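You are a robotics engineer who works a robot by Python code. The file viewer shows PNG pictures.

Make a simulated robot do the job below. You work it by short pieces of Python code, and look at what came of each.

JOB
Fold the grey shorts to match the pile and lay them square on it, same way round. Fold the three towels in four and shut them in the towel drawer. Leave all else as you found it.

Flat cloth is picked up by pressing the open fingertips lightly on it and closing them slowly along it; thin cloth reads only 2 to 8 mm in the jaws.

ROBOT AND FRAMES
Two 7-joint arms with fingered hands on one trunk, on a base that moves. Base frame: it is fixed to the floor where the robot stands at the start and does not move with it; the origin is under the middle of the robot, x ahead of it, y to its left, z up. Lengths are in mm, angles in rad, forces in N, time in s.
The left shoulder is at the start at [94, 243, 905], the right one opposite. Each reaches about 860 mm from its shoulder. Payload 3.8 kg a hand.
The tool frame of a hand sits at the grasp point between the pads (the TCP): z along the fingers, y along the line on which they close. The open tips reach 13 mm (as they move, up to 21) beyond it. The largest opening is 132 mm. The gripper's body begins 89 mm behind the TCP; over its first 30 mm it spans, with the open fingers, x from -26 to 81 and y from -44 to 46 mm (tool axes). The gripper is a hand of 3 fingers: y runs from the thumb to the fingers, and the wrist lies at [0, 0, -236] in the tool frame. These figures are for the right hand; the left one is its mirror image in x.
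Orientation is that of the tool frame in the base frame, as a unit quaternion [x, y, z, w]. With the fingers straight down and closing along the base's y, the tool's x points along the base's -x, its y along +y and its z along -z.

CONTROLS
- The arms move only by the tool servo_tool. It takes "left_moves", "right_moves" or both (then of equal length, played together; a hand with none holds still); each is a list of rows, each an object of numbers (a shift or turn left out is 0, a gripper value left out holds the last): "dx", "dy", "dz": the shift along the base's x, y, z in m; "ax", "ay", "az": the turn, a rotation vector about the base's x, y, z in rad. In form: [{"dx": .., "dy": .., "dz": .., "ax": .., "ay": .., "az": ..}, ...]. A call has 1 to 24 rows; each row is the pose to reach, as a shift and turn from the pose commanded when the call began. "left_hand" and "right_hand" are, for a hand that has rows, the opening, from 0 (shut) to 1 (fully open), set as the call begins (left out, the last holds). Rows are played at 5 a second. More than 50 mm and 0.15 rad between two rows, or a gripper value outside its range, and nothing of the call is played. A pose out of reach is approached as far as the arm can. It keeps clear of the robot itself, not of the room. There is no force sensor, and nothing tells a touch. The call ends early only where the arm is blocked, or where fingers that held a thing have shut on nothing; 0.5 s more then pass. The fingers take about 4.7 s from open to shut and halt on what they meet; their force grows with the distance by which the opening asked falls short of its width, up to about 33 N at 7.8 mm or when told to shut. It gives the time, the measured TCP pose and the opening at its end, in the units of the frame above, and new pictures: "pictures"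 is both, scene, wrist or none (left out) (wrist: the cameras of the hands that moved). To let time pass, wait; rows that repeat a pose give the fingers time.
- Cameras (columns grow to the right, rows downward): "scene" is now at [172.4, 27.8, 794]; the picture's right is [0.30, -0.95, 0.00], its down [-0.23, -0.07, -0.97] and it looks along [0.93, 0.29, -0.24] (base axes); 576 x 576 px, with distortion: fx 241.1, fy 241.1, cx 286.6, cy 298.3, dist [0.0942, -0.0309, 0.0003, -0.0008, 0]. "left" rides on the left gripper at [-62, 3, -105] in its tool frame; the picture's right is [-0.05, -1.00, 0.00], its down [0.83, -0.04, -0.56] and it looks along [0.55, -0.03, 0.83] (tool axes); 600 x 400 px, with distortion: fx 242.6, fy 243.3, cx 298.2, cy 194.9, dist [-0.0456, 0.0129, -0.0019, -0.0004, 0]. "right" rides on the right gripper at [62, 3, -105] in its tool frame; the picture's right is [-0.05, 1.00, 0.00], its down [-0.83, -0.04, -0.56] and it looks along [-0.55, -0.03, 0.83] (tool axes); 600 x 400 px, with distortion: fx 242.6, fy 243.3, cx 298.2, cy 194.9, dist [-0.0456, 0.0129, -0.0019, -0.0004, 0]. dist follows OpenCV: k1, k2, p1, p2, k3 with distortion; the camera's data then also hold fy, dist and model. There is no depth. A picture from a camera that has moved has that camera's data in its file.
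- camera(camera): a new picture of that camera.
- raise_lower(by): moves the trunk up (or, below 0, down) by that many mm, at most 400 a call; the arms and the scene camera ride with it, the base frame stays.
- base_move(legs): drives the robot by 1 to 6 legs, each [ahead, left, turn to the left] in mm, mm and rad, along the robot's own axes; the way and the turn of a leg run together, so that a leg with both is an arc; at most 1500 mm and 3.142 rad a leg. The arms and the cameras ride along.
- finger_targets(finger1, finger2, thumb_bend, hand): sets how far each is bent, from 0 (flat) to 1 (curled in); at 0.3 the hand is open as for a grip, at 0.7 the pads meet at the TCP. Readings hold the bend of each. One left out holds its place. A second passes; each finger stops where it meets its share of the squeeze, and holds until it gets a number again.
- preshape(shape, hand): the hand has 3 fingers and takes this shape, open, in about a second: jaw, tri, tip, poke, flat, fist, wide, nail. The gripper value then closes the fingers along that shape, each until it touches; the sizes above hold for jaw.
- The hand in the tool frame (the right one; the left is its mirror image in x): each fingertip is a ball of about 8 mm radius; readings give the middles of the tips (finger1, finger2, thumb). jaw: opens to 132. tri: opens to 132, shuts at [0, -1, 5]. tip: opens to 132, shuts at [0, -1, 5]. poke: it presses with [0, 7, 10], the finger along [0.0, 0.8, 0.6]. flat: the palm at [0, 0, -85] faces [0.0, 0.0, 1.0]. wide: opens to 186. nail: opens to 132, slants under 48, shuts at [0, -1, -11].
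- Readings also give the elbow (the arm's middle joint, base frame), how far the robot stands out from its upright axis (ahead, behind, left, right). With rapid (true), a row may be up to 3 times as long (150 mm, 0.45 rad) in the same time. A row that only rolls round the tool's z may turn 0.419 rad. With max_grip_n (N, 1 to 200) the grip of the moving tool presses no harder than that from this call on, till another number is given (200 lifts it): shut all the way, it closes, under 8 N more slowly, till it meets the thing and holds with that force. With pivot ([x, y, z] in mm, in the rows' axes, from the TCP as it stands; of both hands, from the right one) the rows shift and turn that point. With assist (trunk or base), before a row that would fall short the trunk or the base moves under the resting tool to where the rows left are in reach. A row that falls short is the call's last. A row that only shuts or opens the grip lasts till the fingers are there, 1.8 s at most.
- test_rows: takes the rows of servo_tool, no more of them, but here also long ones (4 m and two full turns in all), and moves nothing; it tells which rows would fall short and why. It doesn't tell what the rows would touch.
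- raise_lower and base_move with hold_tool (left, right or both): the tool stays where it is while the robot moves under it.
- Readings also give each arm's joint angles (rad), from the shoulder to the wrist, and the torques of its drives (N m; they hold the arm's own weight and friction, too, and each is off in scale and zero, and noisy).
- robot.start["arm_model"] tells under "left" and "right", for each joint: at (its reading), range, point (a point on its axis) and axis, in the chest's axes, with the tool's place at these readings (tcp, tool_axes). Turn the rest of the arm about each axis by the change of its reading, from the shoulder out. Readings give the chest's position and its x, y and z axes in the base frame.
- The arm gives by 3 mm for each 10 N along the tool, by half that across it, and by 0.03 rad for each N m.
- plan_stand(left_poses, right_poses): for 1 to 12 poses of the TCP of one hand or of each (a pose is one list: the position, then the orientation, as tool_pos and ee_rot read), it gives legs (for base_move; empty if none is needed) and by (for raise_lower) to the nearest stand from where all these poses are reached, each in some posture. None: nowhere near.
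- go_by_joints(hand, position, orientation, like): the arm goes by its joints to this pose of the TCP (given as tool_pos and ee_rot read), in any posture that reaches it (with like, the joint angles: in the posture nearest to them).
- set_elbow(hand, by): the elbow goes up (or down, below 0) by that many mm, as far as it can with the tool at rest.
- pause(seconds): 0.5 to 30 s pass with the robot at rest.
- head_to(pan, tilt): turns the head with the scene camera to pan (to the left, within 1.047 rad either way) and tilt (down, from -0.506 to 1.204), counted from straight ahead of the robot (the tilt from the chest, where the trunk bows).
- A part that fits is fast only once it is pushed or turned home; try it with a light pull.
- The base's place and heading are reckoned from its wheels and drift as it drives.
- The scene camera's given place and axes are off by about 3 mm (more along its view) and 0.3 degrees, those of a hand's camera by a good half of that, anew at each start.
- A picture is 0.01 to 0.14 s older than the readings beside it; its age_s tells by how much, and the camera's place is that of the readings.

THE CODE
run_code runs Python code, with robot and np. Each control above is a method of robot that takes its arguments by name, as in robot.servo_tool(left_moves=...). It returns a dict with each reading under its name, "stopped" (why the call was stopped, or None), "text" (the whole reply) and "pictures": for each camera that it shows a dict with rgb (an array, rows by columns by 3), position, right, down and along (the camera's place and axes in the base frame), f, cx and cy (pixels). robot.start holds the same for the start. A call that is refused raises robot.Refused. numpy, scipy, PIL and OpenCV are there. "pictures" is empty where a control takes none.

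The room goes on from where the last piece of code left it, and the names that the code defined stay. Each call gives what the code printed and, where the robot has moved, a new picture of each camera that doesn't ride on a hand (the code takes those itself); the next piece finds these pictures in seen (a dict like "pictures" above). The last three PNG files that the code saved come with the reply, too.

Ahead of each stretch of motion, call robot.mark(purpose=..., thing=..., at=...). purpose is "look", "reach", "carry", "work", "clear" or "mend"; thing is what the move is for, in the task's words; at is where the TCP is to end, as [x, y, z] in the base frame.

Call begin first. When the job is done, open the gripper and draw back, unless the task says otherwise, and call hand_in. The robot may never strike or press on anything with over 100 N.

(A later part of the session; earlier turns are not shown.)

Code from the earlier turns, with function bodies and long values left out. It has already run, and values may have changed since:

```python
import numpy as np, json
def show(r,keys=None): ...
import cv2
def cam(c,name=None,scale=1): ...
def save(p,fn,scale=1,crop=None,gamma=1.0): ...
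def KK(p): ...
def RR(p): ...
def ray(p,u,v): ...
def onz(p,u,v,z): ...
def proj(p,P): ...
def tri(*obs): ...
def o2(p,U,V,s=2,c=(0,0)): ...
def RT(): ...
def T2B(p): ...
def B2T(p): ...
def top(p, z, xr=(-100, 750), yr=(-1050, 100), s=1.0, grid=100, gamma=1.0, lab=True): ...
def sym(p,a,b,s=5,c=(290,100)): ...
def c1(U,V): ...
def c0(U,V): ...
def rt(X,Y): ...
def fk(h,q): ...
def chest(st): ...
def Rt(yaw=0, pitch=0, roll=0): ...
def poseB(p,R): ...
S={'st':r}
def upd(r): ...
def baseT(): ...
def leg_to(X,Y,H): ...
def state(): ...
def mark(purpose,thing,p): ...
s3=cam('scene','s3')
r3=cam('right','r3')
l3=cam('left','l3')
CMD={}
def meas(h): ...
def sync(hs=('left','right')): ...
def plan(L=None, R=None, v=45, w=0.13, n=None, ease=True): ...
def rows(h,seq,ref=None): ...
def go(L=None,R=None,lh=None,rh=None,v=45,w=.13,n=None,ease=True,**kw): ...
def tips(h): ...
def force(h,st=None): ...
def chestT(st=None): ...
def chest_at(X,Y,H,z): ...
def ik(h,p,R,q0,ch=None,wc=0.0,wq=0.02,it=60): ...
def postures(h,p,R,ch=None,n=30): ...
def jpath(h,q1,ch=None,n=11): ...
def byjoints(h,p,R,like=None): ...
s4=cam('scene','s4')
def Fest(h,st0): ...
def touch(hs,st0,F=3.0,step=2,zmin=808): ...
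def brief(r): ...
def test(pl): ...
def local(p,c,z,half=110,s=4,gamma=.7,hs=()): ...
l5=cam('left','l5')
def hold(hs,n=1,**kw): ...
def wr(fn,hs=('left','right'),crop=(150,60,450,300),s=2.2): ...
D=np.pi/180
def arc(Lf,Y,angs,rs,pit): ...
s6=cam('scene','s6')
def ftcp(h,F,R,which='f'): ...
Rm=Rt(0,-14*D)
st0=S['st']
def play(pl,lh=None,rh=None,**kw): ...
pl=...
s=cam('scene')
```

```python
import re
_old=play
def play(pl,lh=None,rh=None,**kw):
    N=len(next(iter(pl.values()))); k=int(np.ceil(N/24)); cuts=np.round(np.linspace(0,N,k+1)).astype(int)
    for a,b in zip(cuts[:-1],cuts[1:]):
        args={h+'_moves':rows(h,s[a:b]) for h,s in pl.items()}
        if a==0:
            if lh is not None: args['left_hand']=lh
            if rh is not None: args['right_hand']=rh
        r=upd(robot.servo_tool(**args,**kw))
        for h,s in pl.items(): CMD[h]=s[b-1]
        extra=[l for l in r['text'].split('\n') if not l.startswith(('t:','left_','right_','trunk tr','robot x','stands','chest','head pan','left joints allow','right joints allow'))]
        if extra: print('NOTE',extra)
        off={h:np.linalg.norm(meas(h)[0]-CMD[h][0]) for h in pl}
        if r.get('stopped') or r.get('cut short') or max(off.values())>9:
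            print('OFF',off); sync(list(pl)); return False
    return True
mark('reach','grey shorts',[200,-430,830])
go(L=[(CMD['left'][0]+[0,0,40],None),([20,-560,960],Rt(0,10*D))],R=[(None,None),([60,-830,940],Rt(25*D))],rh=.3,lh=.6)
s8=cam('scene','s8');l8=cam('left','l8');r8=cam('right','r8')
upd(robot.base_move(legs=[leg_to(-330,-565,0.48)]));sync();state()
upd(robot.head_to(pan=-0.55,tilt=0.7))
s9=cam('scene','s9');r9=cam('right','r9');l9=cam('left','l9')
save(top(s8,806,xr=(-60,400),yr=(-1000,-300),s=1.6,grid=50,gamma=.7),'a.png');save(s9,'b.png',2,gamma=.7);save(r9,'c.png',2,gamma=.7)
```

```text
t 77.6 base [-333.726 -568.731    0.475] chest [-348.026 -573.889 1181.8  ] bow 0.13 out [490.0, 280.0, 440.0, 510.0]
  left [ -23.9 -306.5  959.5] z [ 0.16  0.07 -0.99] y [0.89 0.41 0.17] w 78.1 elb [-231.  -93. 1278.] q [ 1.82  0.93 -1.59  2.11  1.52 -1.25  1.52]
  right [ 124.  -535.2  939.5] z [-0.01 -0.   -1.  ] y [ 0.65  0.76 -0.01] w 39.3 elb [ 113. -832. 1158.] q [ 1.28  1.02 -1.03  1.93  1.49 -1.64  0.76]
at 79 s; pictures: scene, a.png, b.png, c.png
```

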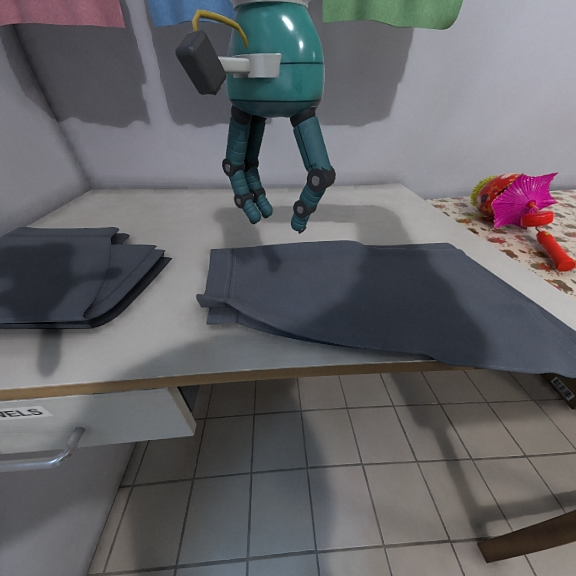

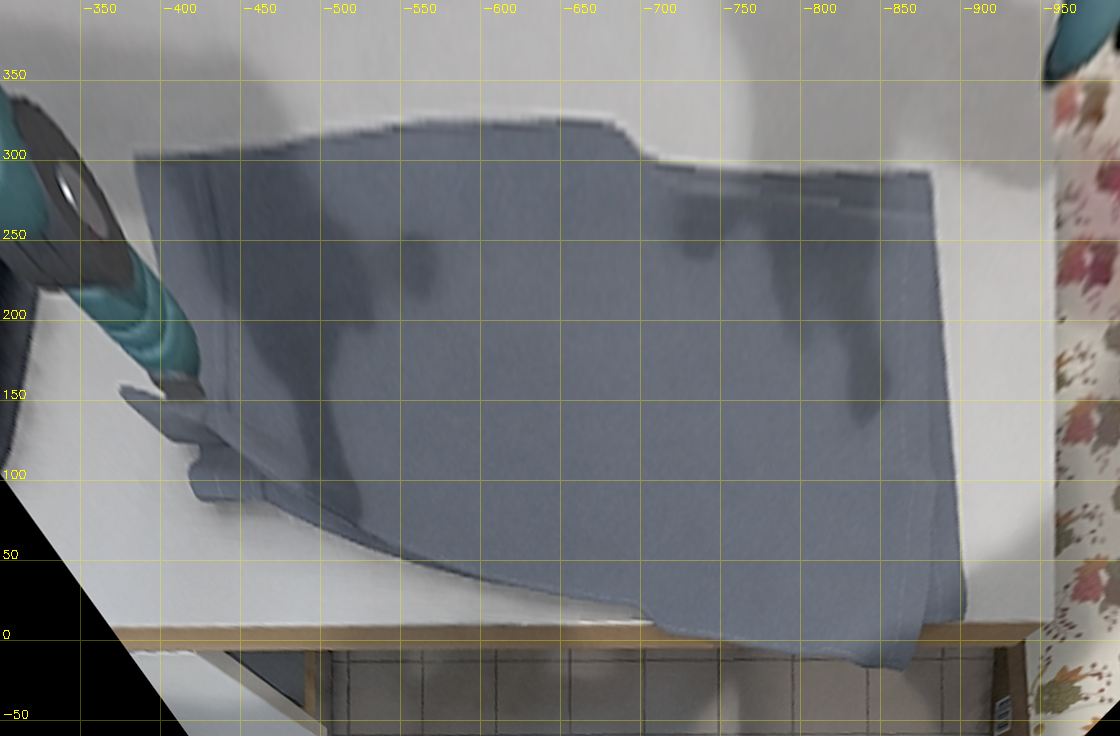

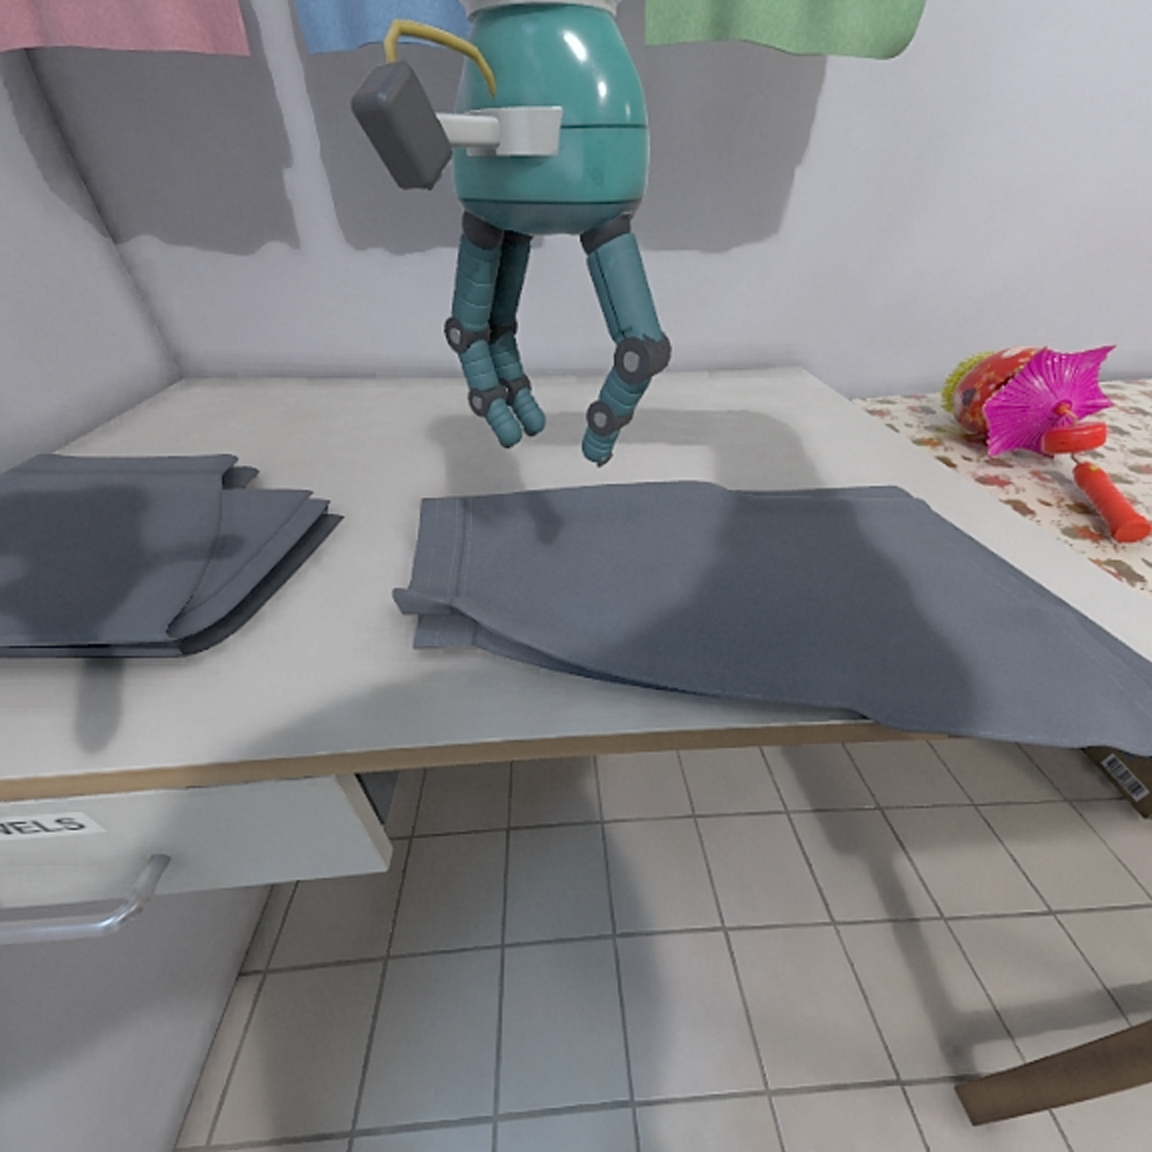

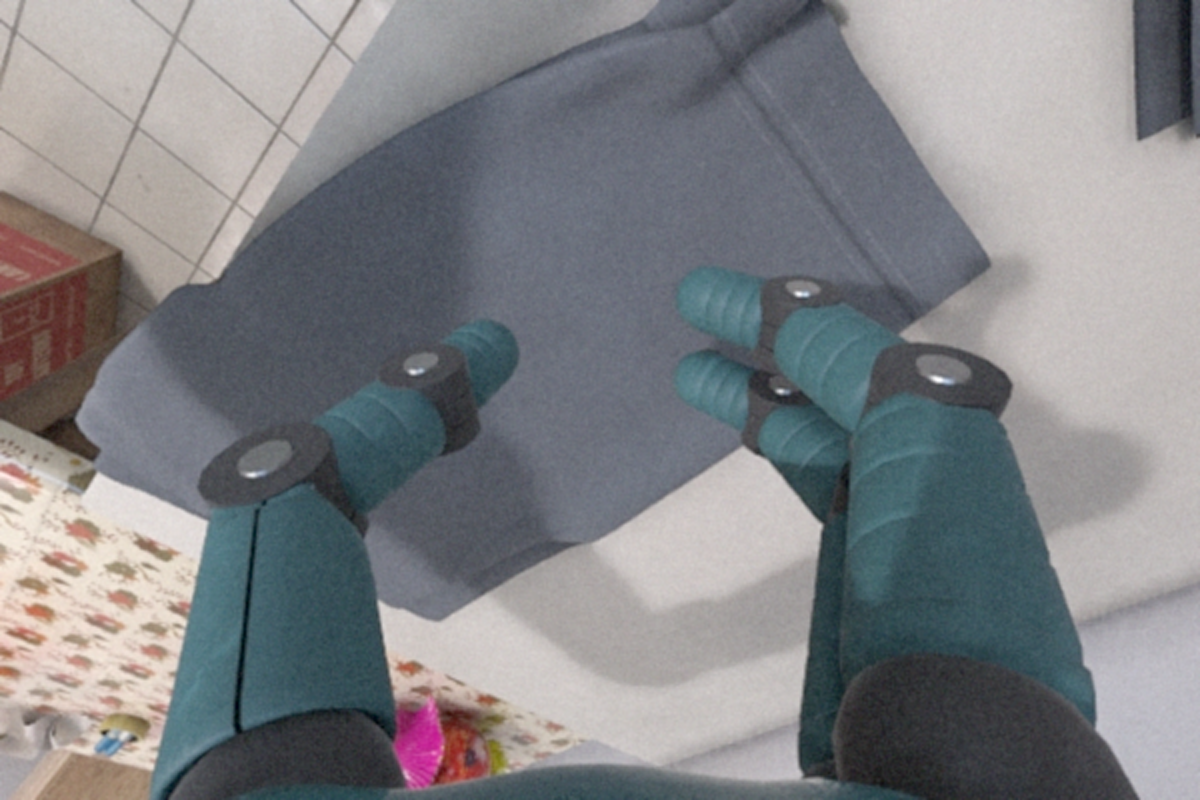

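```python
save(np.hstack([cv2.resize(s9['rgb'][270:345,180:280],None,fx=6,fy=6,interpolation=cv2.INTER_CUBIC),cv2.resize(s8['rgb'][255:330,70:170],None,fx=6,fy=6,interpolation=cv2.INTER_CUBIC)]),'a.png',gamma=.6)
save(l8,'b.png',2,gamma=.7)
save(np.vstack([top(s9,806,xr=(-40,400),yr=(-1000,50),s=1.2,grid=50,gamma=.7),top(r9,806,xr=(-40,400),yr=(-1000,50),s=1.2,grid=50,gamma=.7)]),'c.png')
```

```text
at 79 s; pictures: a.png, b.png, c.png
```

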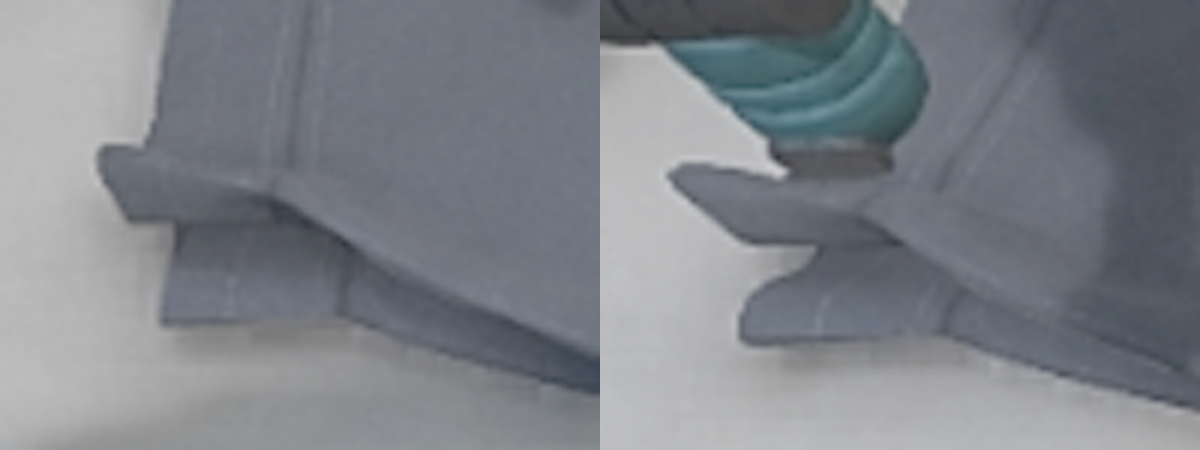

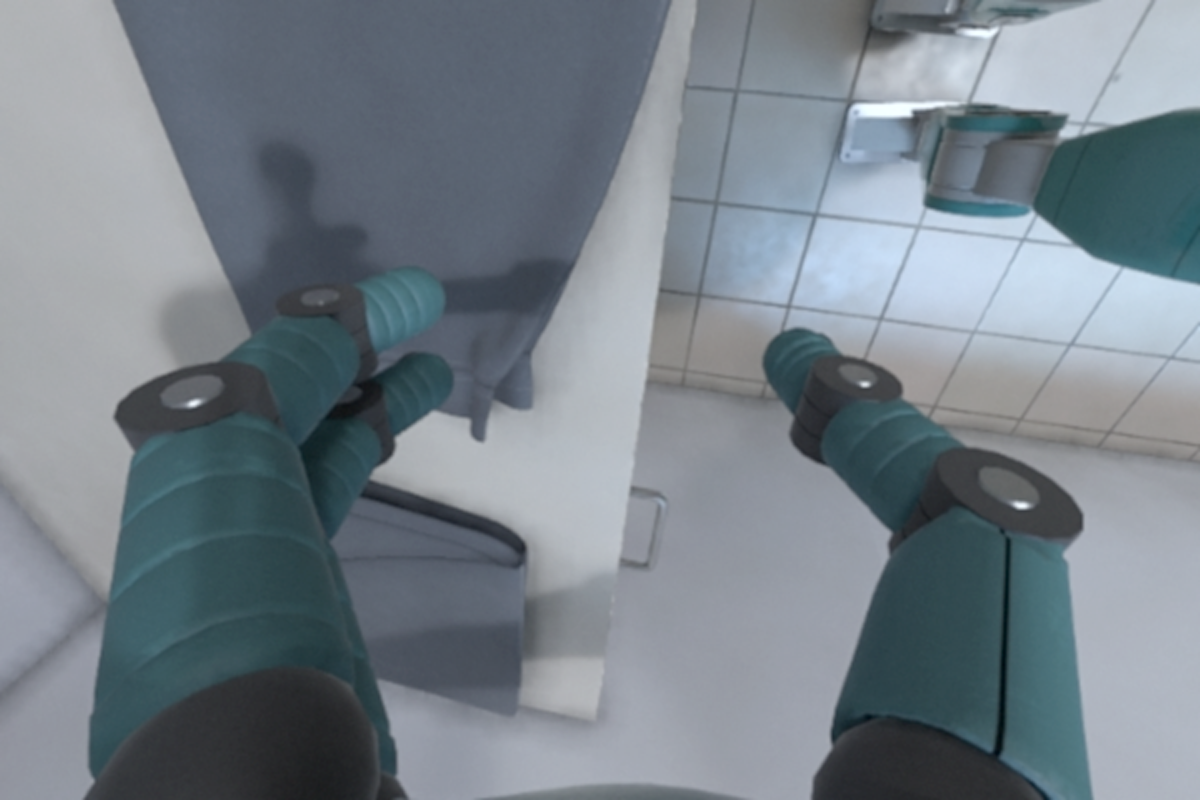

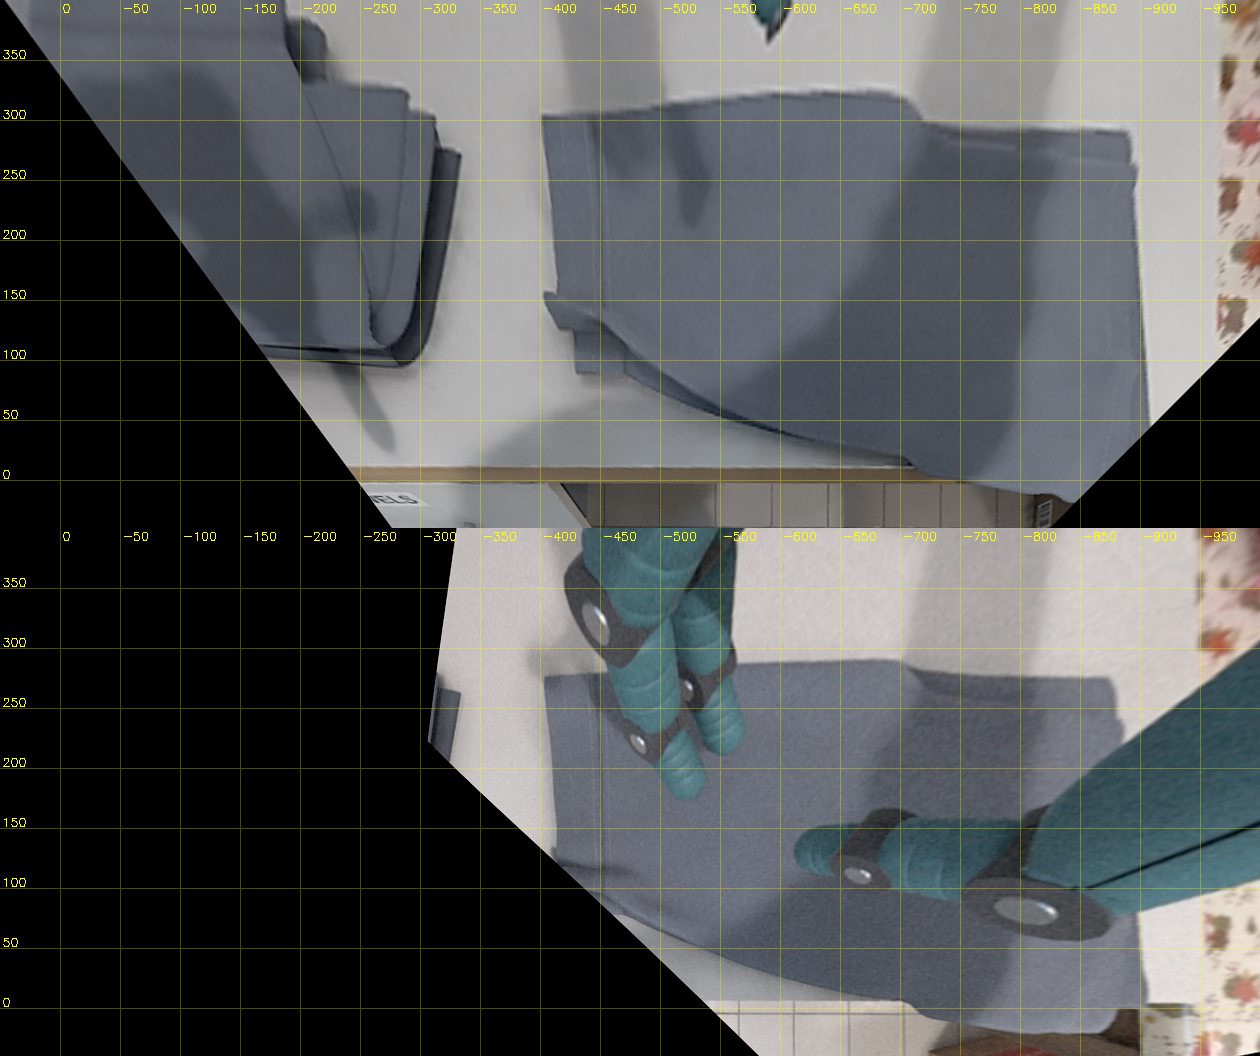

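```python
F={
'top waist R':[o2(s9,237,457),o2(s3,122,476),o2(s6,81,437),o2(s4,40,295)],
'2nd waist R':[o2(s9,259,470),o2(s3,149,491),o2(s6,107,451),o2(s4,54,309)],
'hem1':[o2(s9,311,491),o2(s3,174,528),o2(s6,143,470),o2(l5,400,630)],
'hem2':[o2(s9,330,501),o2(s3,192,546),o2(s6,160,480),o2(l5,420,605),o2(s4,74,328)],
'hem3':[o2(s9,344,517),o2(s3,207,561),o2(s6,179,495),o2(l5,430,573),o2(r9,1139,139)],
'fold R top':[o2(s9,172,640),o2(l8,526,566),o2(l5,750,668)],
'fold R bot':[o2(s9,183,650),o2(l8,525,548),o2(l5,741,638)],
'fold L top':[o2(l8,516,715),o2(l3,260,139),c1(45,303)],
'waist L top':[o2(s9,46,454),c1(522,72),rt(362,-18)],
}
for k,v in F.items():
    X,e=tri(*v);print(k,B2T(X).round(1),np.abs(e).max())
save(top(l3,828,xr=(0,400),yr=(-400,60),s=2,grid=50,gamma=.6),'a.png');save(top(r3,835,xr=(0,400),yr=(-400,60),s=2,grid=50,gamma=.6),'b.png');save(top(s9,835,xr=(0,400),yr=(-400,60),s=2,grid=50,gamma=.6),'c.png')
```

```text
top waist R [ 388.9 -186.9  810. ] 8.1
2nd waist R [ 374.8 -212.6  801.9] 4.5
hem1 [ 524.3 -136.   700.5] 25.5
hem2 [ 470.  -183.3  723.6] 45.0
hem3 [ 449.5 -213.1  686.9] 55.7
fold R top [ 212.6 -101.   689.9] 34.0
fold R bot [ 218.4 -101.1  665. ] 29.6
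fold L top [108.3  -9.5 830.5] 1.6
waist L top [346.9 -42.6 835.5] 6.0
at 79 s; pictures: a.png, b.png, c.png
```

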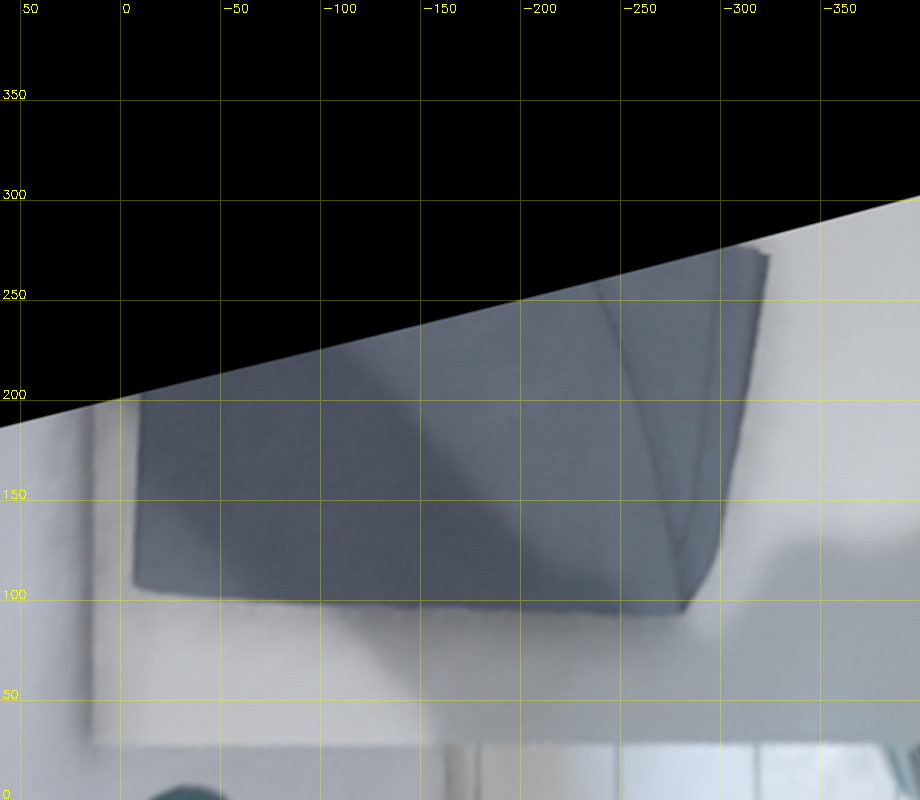

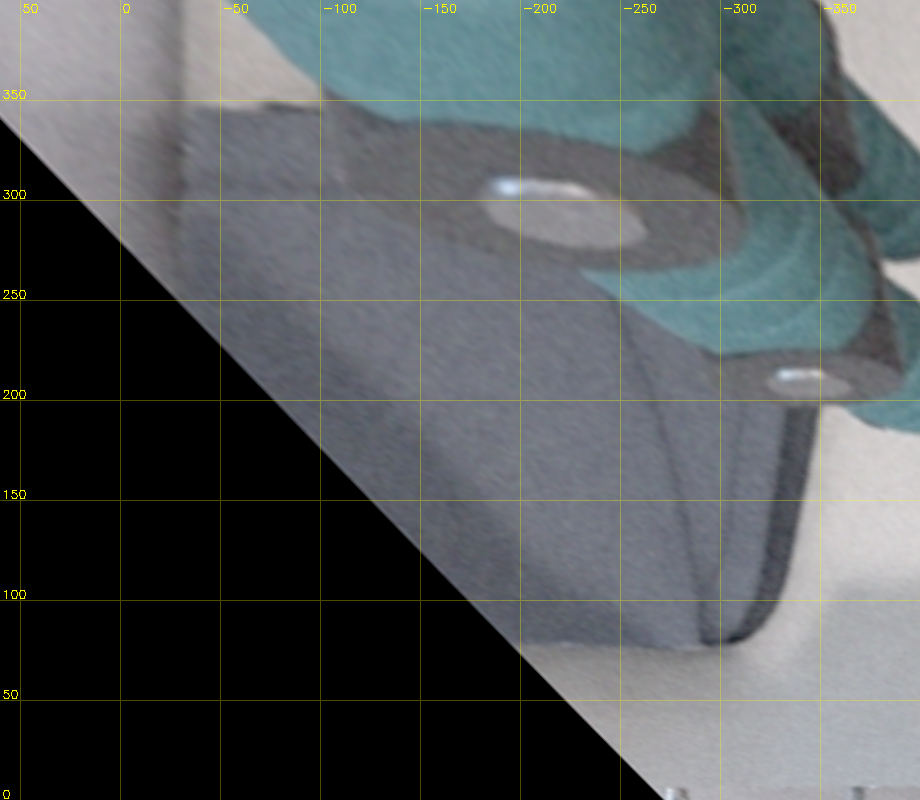

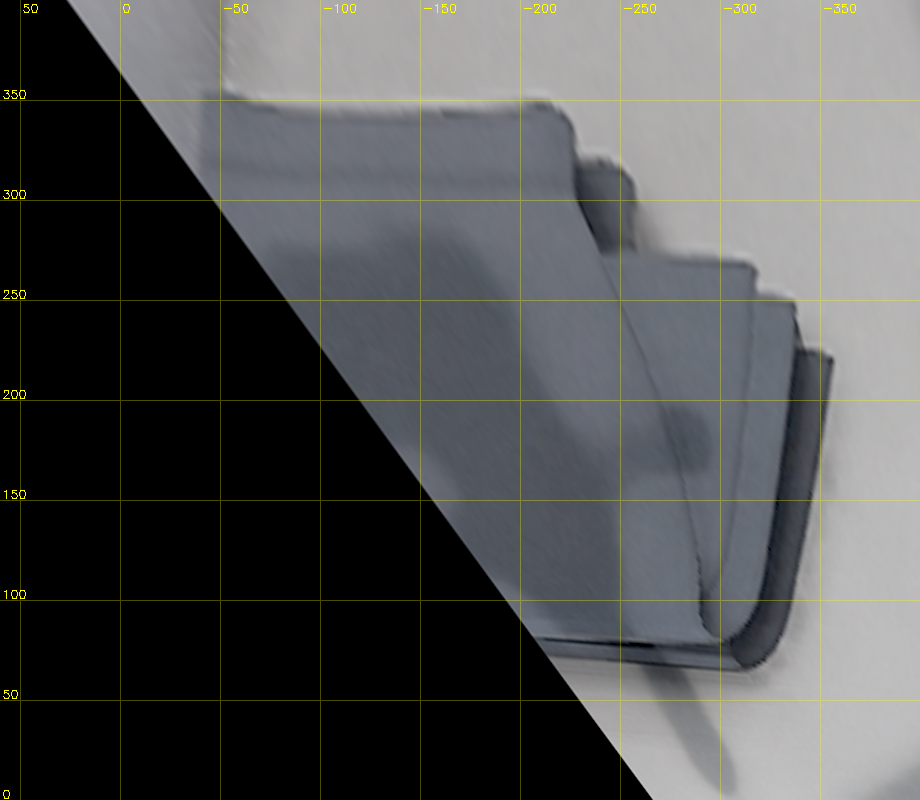

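```python
Rw=Rt(95*D,-4.5*D)
mark('mend','grey shorts',[85,-462,830])
pl=plan(R=[([160,-462,865],Rw),([150,-460,831],None),([125,-461,829],None),([78,-465,829],None)],v=28);r=test(pl)
play(pl,rh=.36)
mark('reach','grey shorts',[185,-428,815])
go(R=[([85,-462,865],None),([150,-440,868],None),([186,-428,845],None)],v=30)
state();s=cam('scene');r10=cam('right','r10')
save(s,'a.png',3.5,crop=(130,200,430,370),gamma=.7);save(local(r10,[186,-428],806,half=130,s=3,hs=['right']),'b.png');save(r10,'c.png',2,gamma=.7)
```

```text
11 rows: every row is in reach
t 83.3 base [-333.664 -568.604    0.477] chest [-348.084 -574.332 1181.7  ] bow 0.13 out [590.0, 280.0, 440.0, 390.0]
  left [ -23.9 -306.9  960.3] z [ 0.16  0.07 -0.99] y [0.89 0.41 0.17] w 78.1 elb [-231.  -93. 1278.] q [ 1.82  0.93 -1.59  2.11  1.52 -1.25  1.52]
  right [ 185.8 -428.8  845.1] z [ 0.   -0.08 -1.  ] y [-0.08  0.99 -0.08] w 47.2 elb [ 105. -697. 1116.] q [ 1.36  0.59 -1.2   1.25  1.34 -1.55 -0.26]
at 83 s; pictures: scene, a.png, b.png, c.png
```

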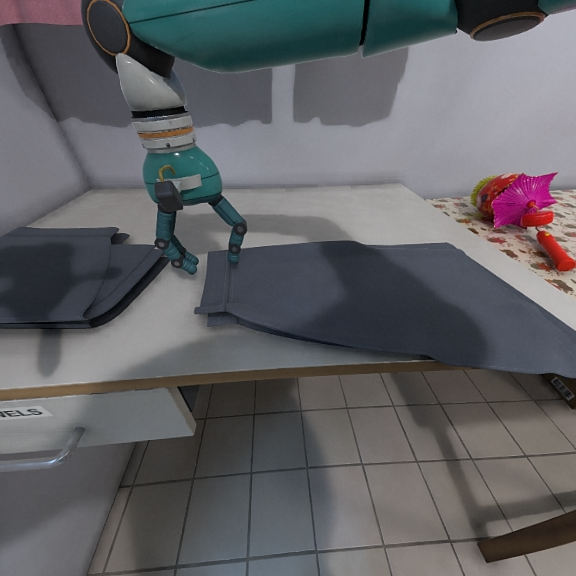

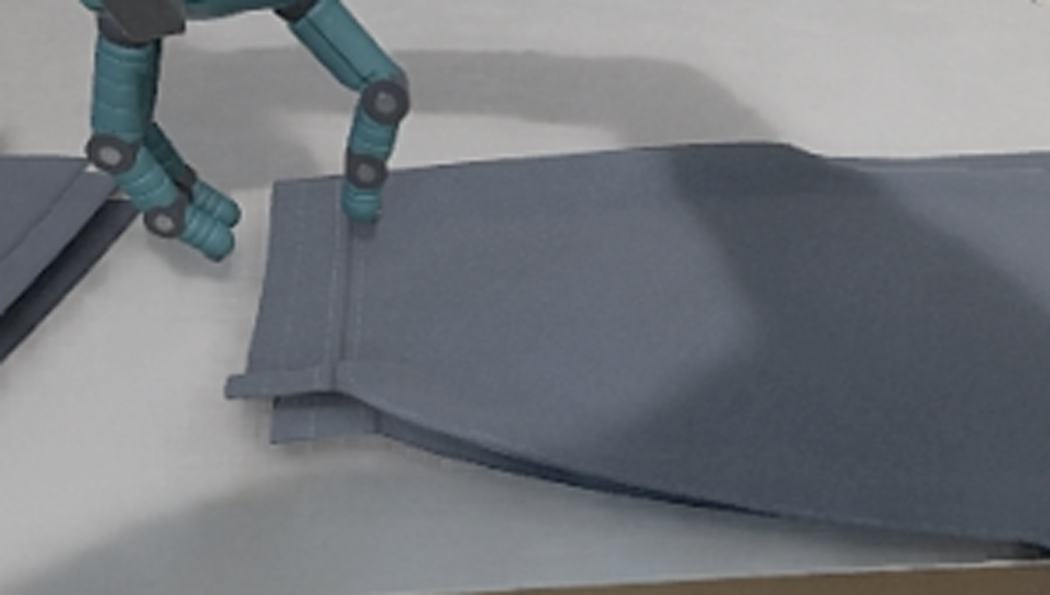

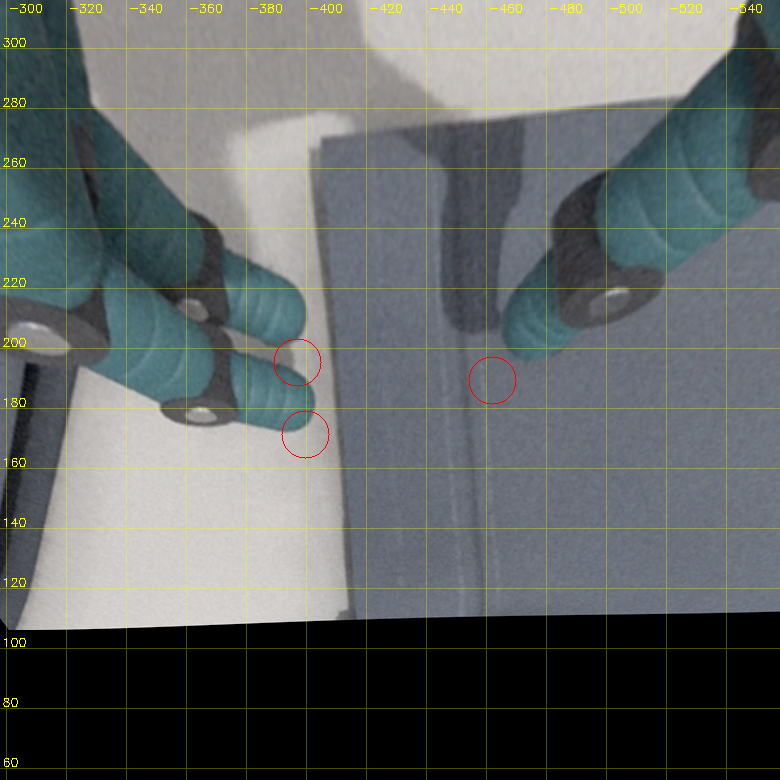

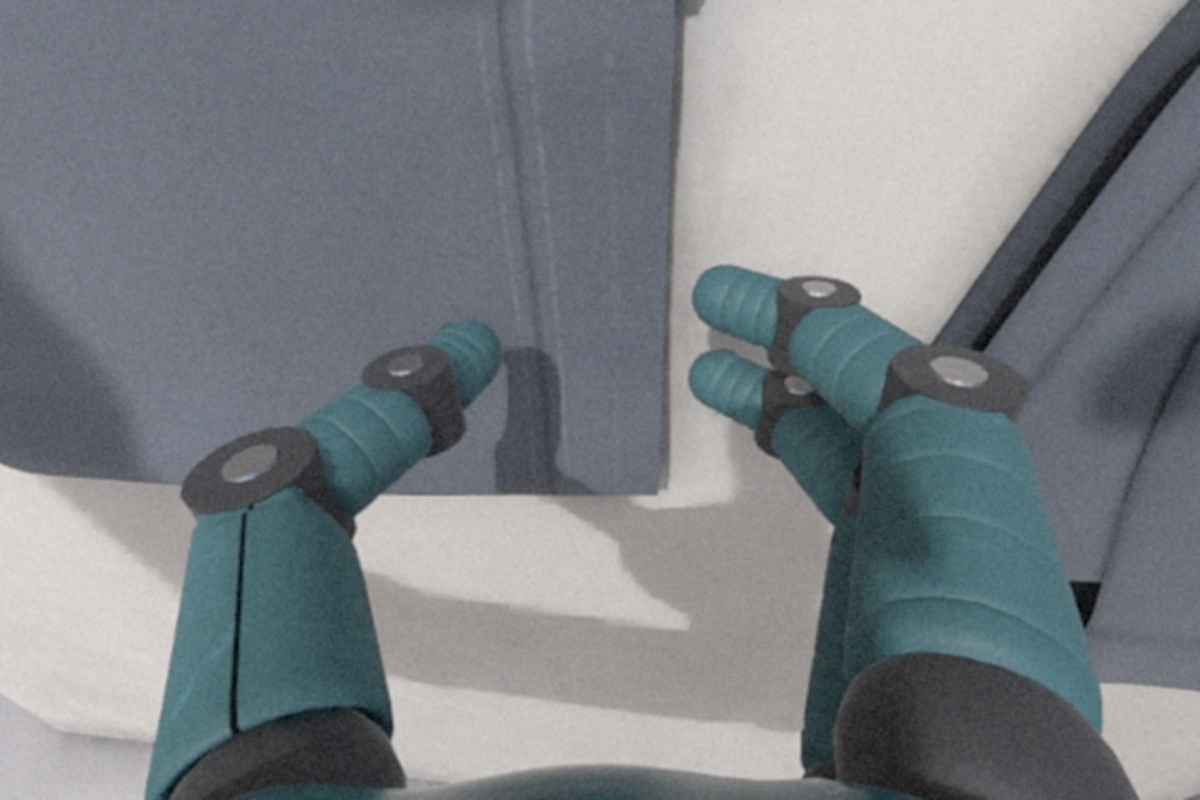

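```python
go(R=[([178,-425,822],None)],v=12);st0=S['st']
go(R=[([178,-425,817],None)],n=1)
touch(['right'],st0,F=4,zmin=808);print(tips('right'))
mark('work','grey shorts',[205,-890,835])
hold(['right'],rh=0,max_grip_n=18); print(S['st']['right_grip_width'])
wr('a.png',['right'],crop=(100,0,500,330),s=2.2)
if S['st']['right_grip_width']>20: hold(['right']); print(S['st']['right_grip_width'])
go(R=[([180,-432,870],Rt(95*D,0))],v=18);print(S['st']['right_grip_width'])
s=cam('scene');save(s,'b.png',3.5,crop=(130,170,430,370),gamma=.7);save(cam('right'),'c.png',2,gamma=.7)
```

```text
right cmd 815.0 [ 178.2 -425.1  815.9] [-0.3 -1.9  3.9] [0.56, 0.56, 0.56] 47.5
right cmd 813.0 [ 178.3 -424.5  815.5] [-0.7 -2.7  8.5] [0.56, 0.56, 0.56] 47.5
[[ 163.633 -395.419  808.116]
 [ 187.823 -393.085  808.624]
 [ 181.627 -457.899  813.887]]
9.4
5.9
at 91 s; pictures: scene, a.png, b.png, c.png
```

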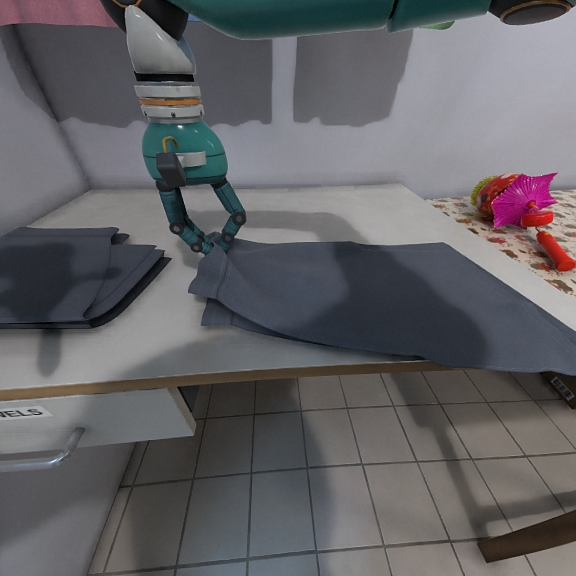

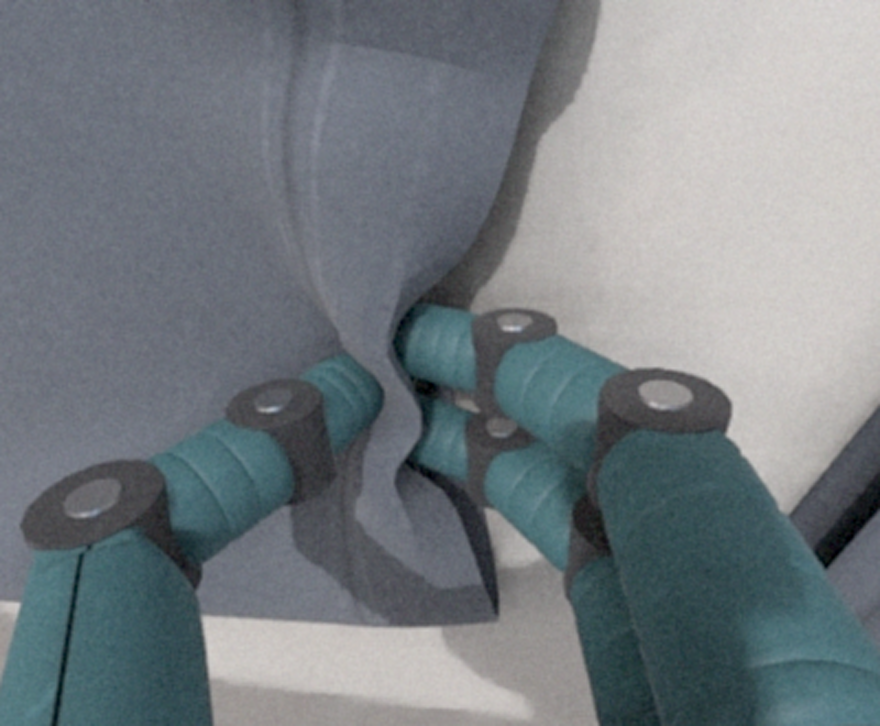

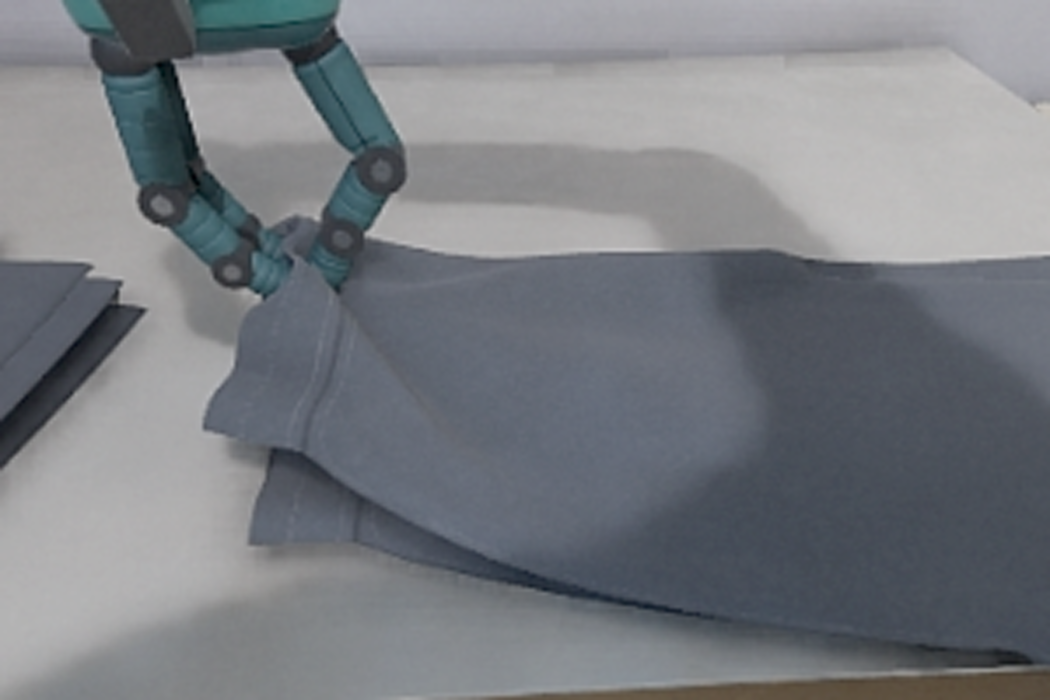

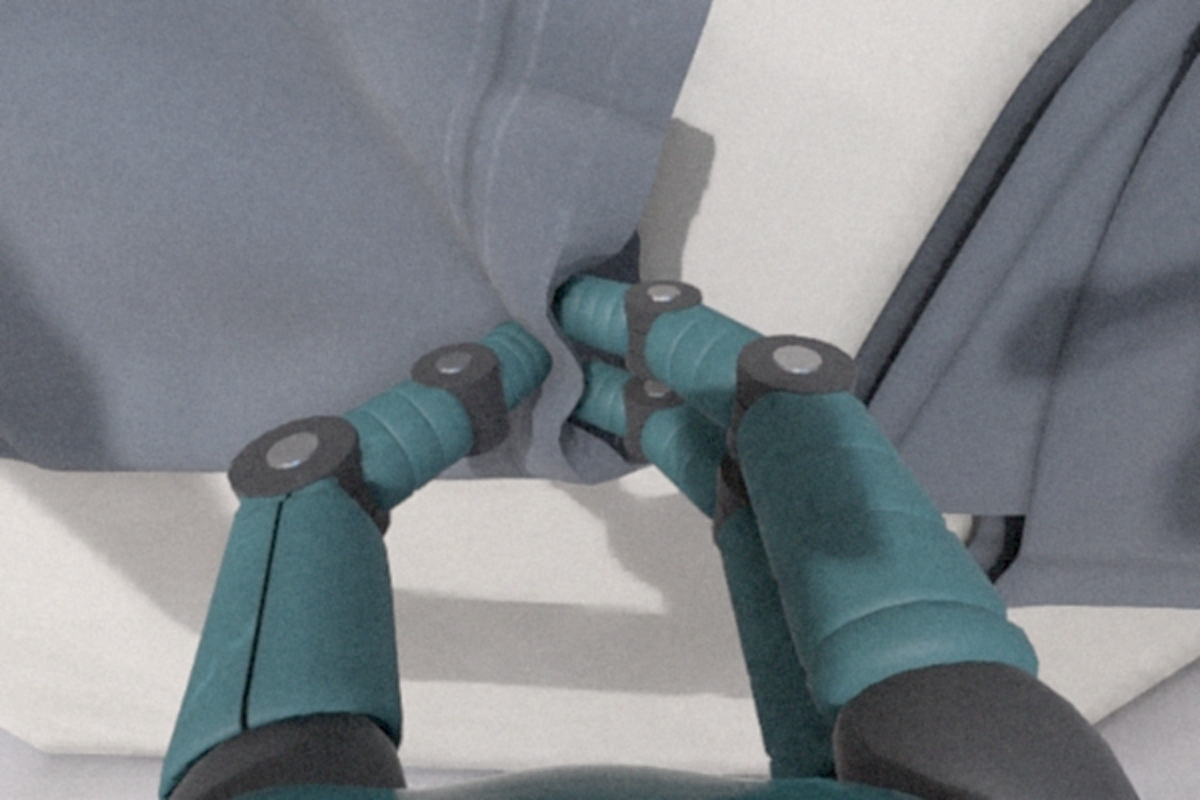

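```python
mark('mend','grey shorts',[178,-425,822])
go(R=[([178,-424,822],None)],v=18)
hold(['right'],rh=.36)
mark('reach','grey shorts',[165,-663,818])
go(R=[([178,-424,862],None),([172,-520,880],None),([165,-663,850],Rt(93.5*D))],rh=1.0,v=26);state()
s10=cam('scene','s10');r10=cam('right','r10')
save(s10,'a.png',2,gamma=.7,crop=(0,150,576,420));save(top(s10,806,xr=(-60,400),yr=(-1000,-300),s=1.6,grid=50,gamma=.7),'b.png');save(r10,'c.png',2,gamma=.7)
```

```text
t 95.9 base [-333.664 -568.604    0.477] chest [-348.277 -574.081 1181.6  ] bow 0.13 out [460.0, 280.0, 440.0, 590.0]
  left [ -23.9 -306.6  960.1] z [ 0.16  0.07 -0.99] y [0.89 0.41 0.17] w 78.1 elb [-231.  -93. 1278.] q [ 1.82  0.93 -1.59  2.11  1.52 -1.25  1.52]
  right [ 164.8 -663.4  850. ] z [-0.  0. -1.] y [-0.06  1.    0.  ] w 130.6 elb [  70. -940. 1154.] q [ 1.    1.32 -1.08  1.96  1.4  -1.35 -0.29]
at 96 s; pictures: scene, a.png, b.png, c.png
```

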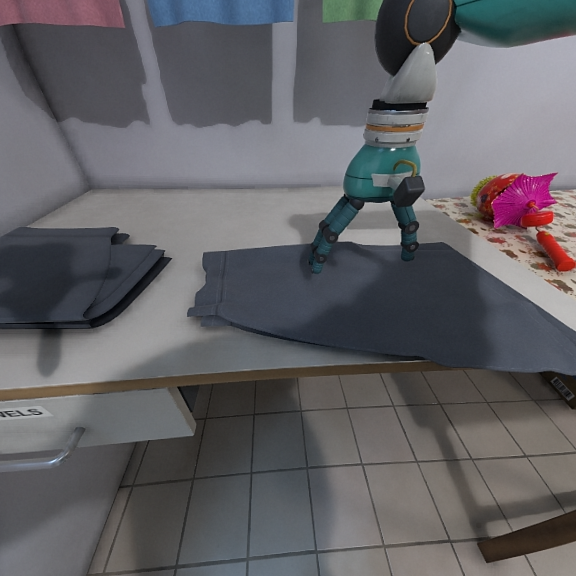

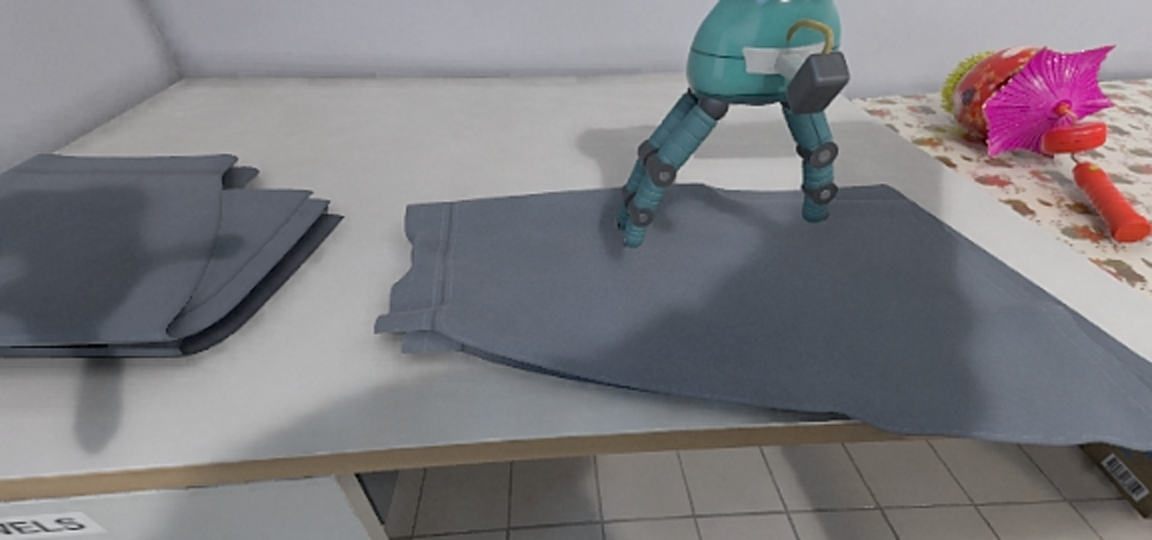

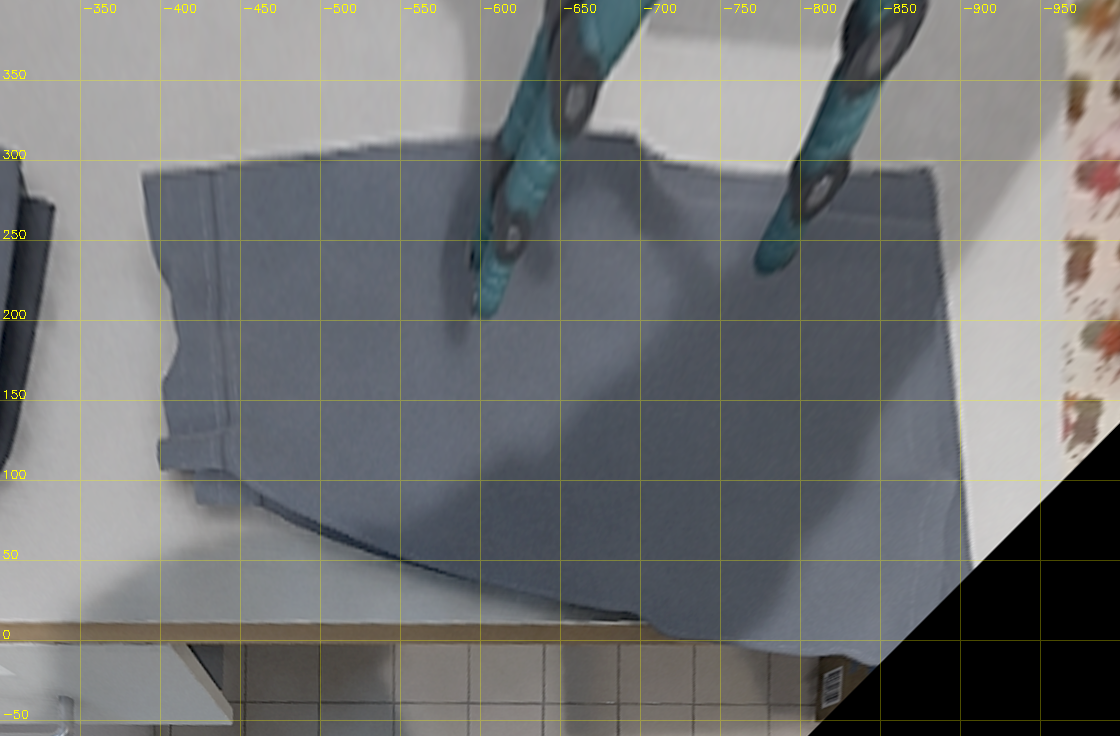

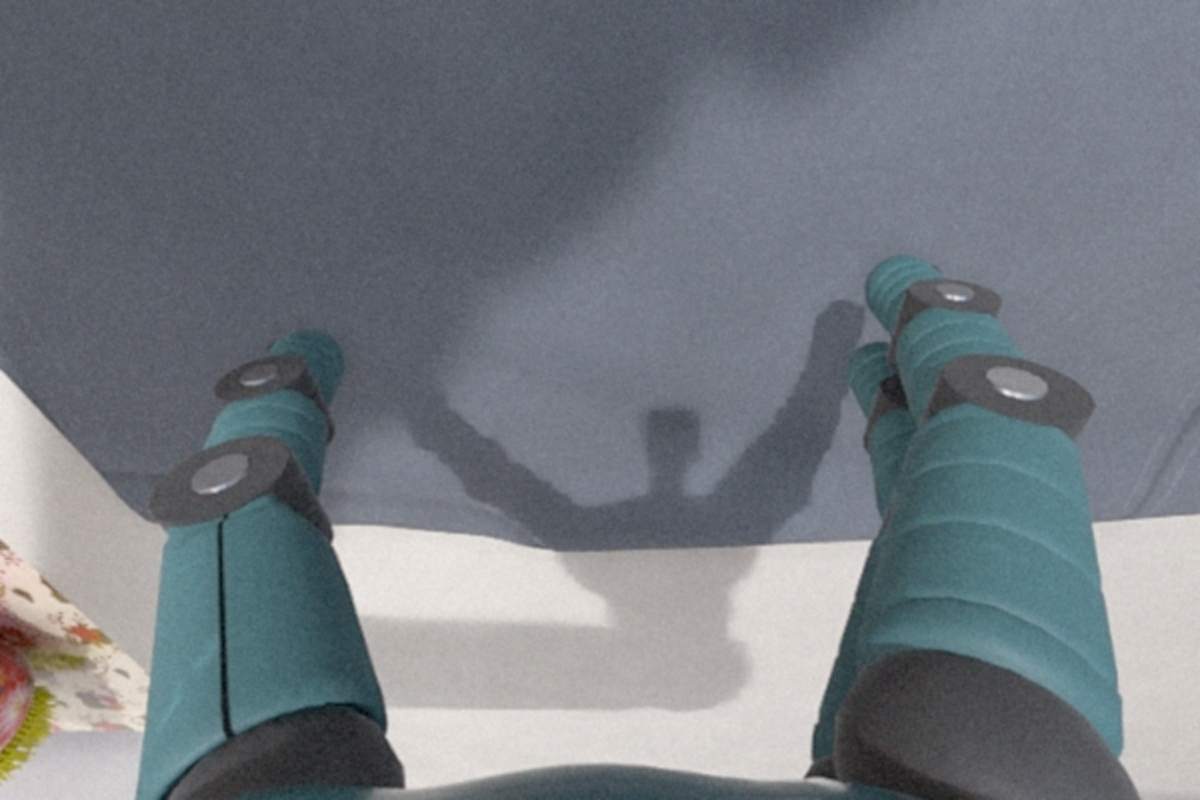

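```python
go(R=[([165,-663,826],None)],v=12);st0=S['st']
go(R=[([165,-663,820],None)],n=1)
touch(['right'],st0,F=4.5,zmin=809);print(tips('right'))
mark('work','grey shorts',[232,-665,815])
z=CMD['right'][0][2]
pl=plan(R=[([215,-660,z],Rt(135*D))],w=.075);test(pl);play(pl)
print(Fest('right',st0))
s=cam('scene');save(s,'a.png',2,gamma=.7,crop=(0,150,576,420))
```

```text
right cmd 818.0 [ 165.2 -663.2  818.3] [-0.7 -1.   1.5] [0.3, 0.3, 0.31] 130.6
right cmd 816.0 [ 165.2 -663.1  817.2] [-0.9 -0.9  4. ] [0.3, 0.3, 0.31] 130.8
right cmd 814.0 [ 165.3 -663.   816.5] [-1.5 -2.2  8.1] [0.3, 0.3, 0.3] 131.9
[[ 148.319 -589.917  812.395]
 [ 173.465 -588.242  811.518]
 [ 169.467 -737.835  811.685]]
11 rows: every row is in reach
[-3.    -1.011  4.268]
at 102 s; pictures: scene, a.png
```

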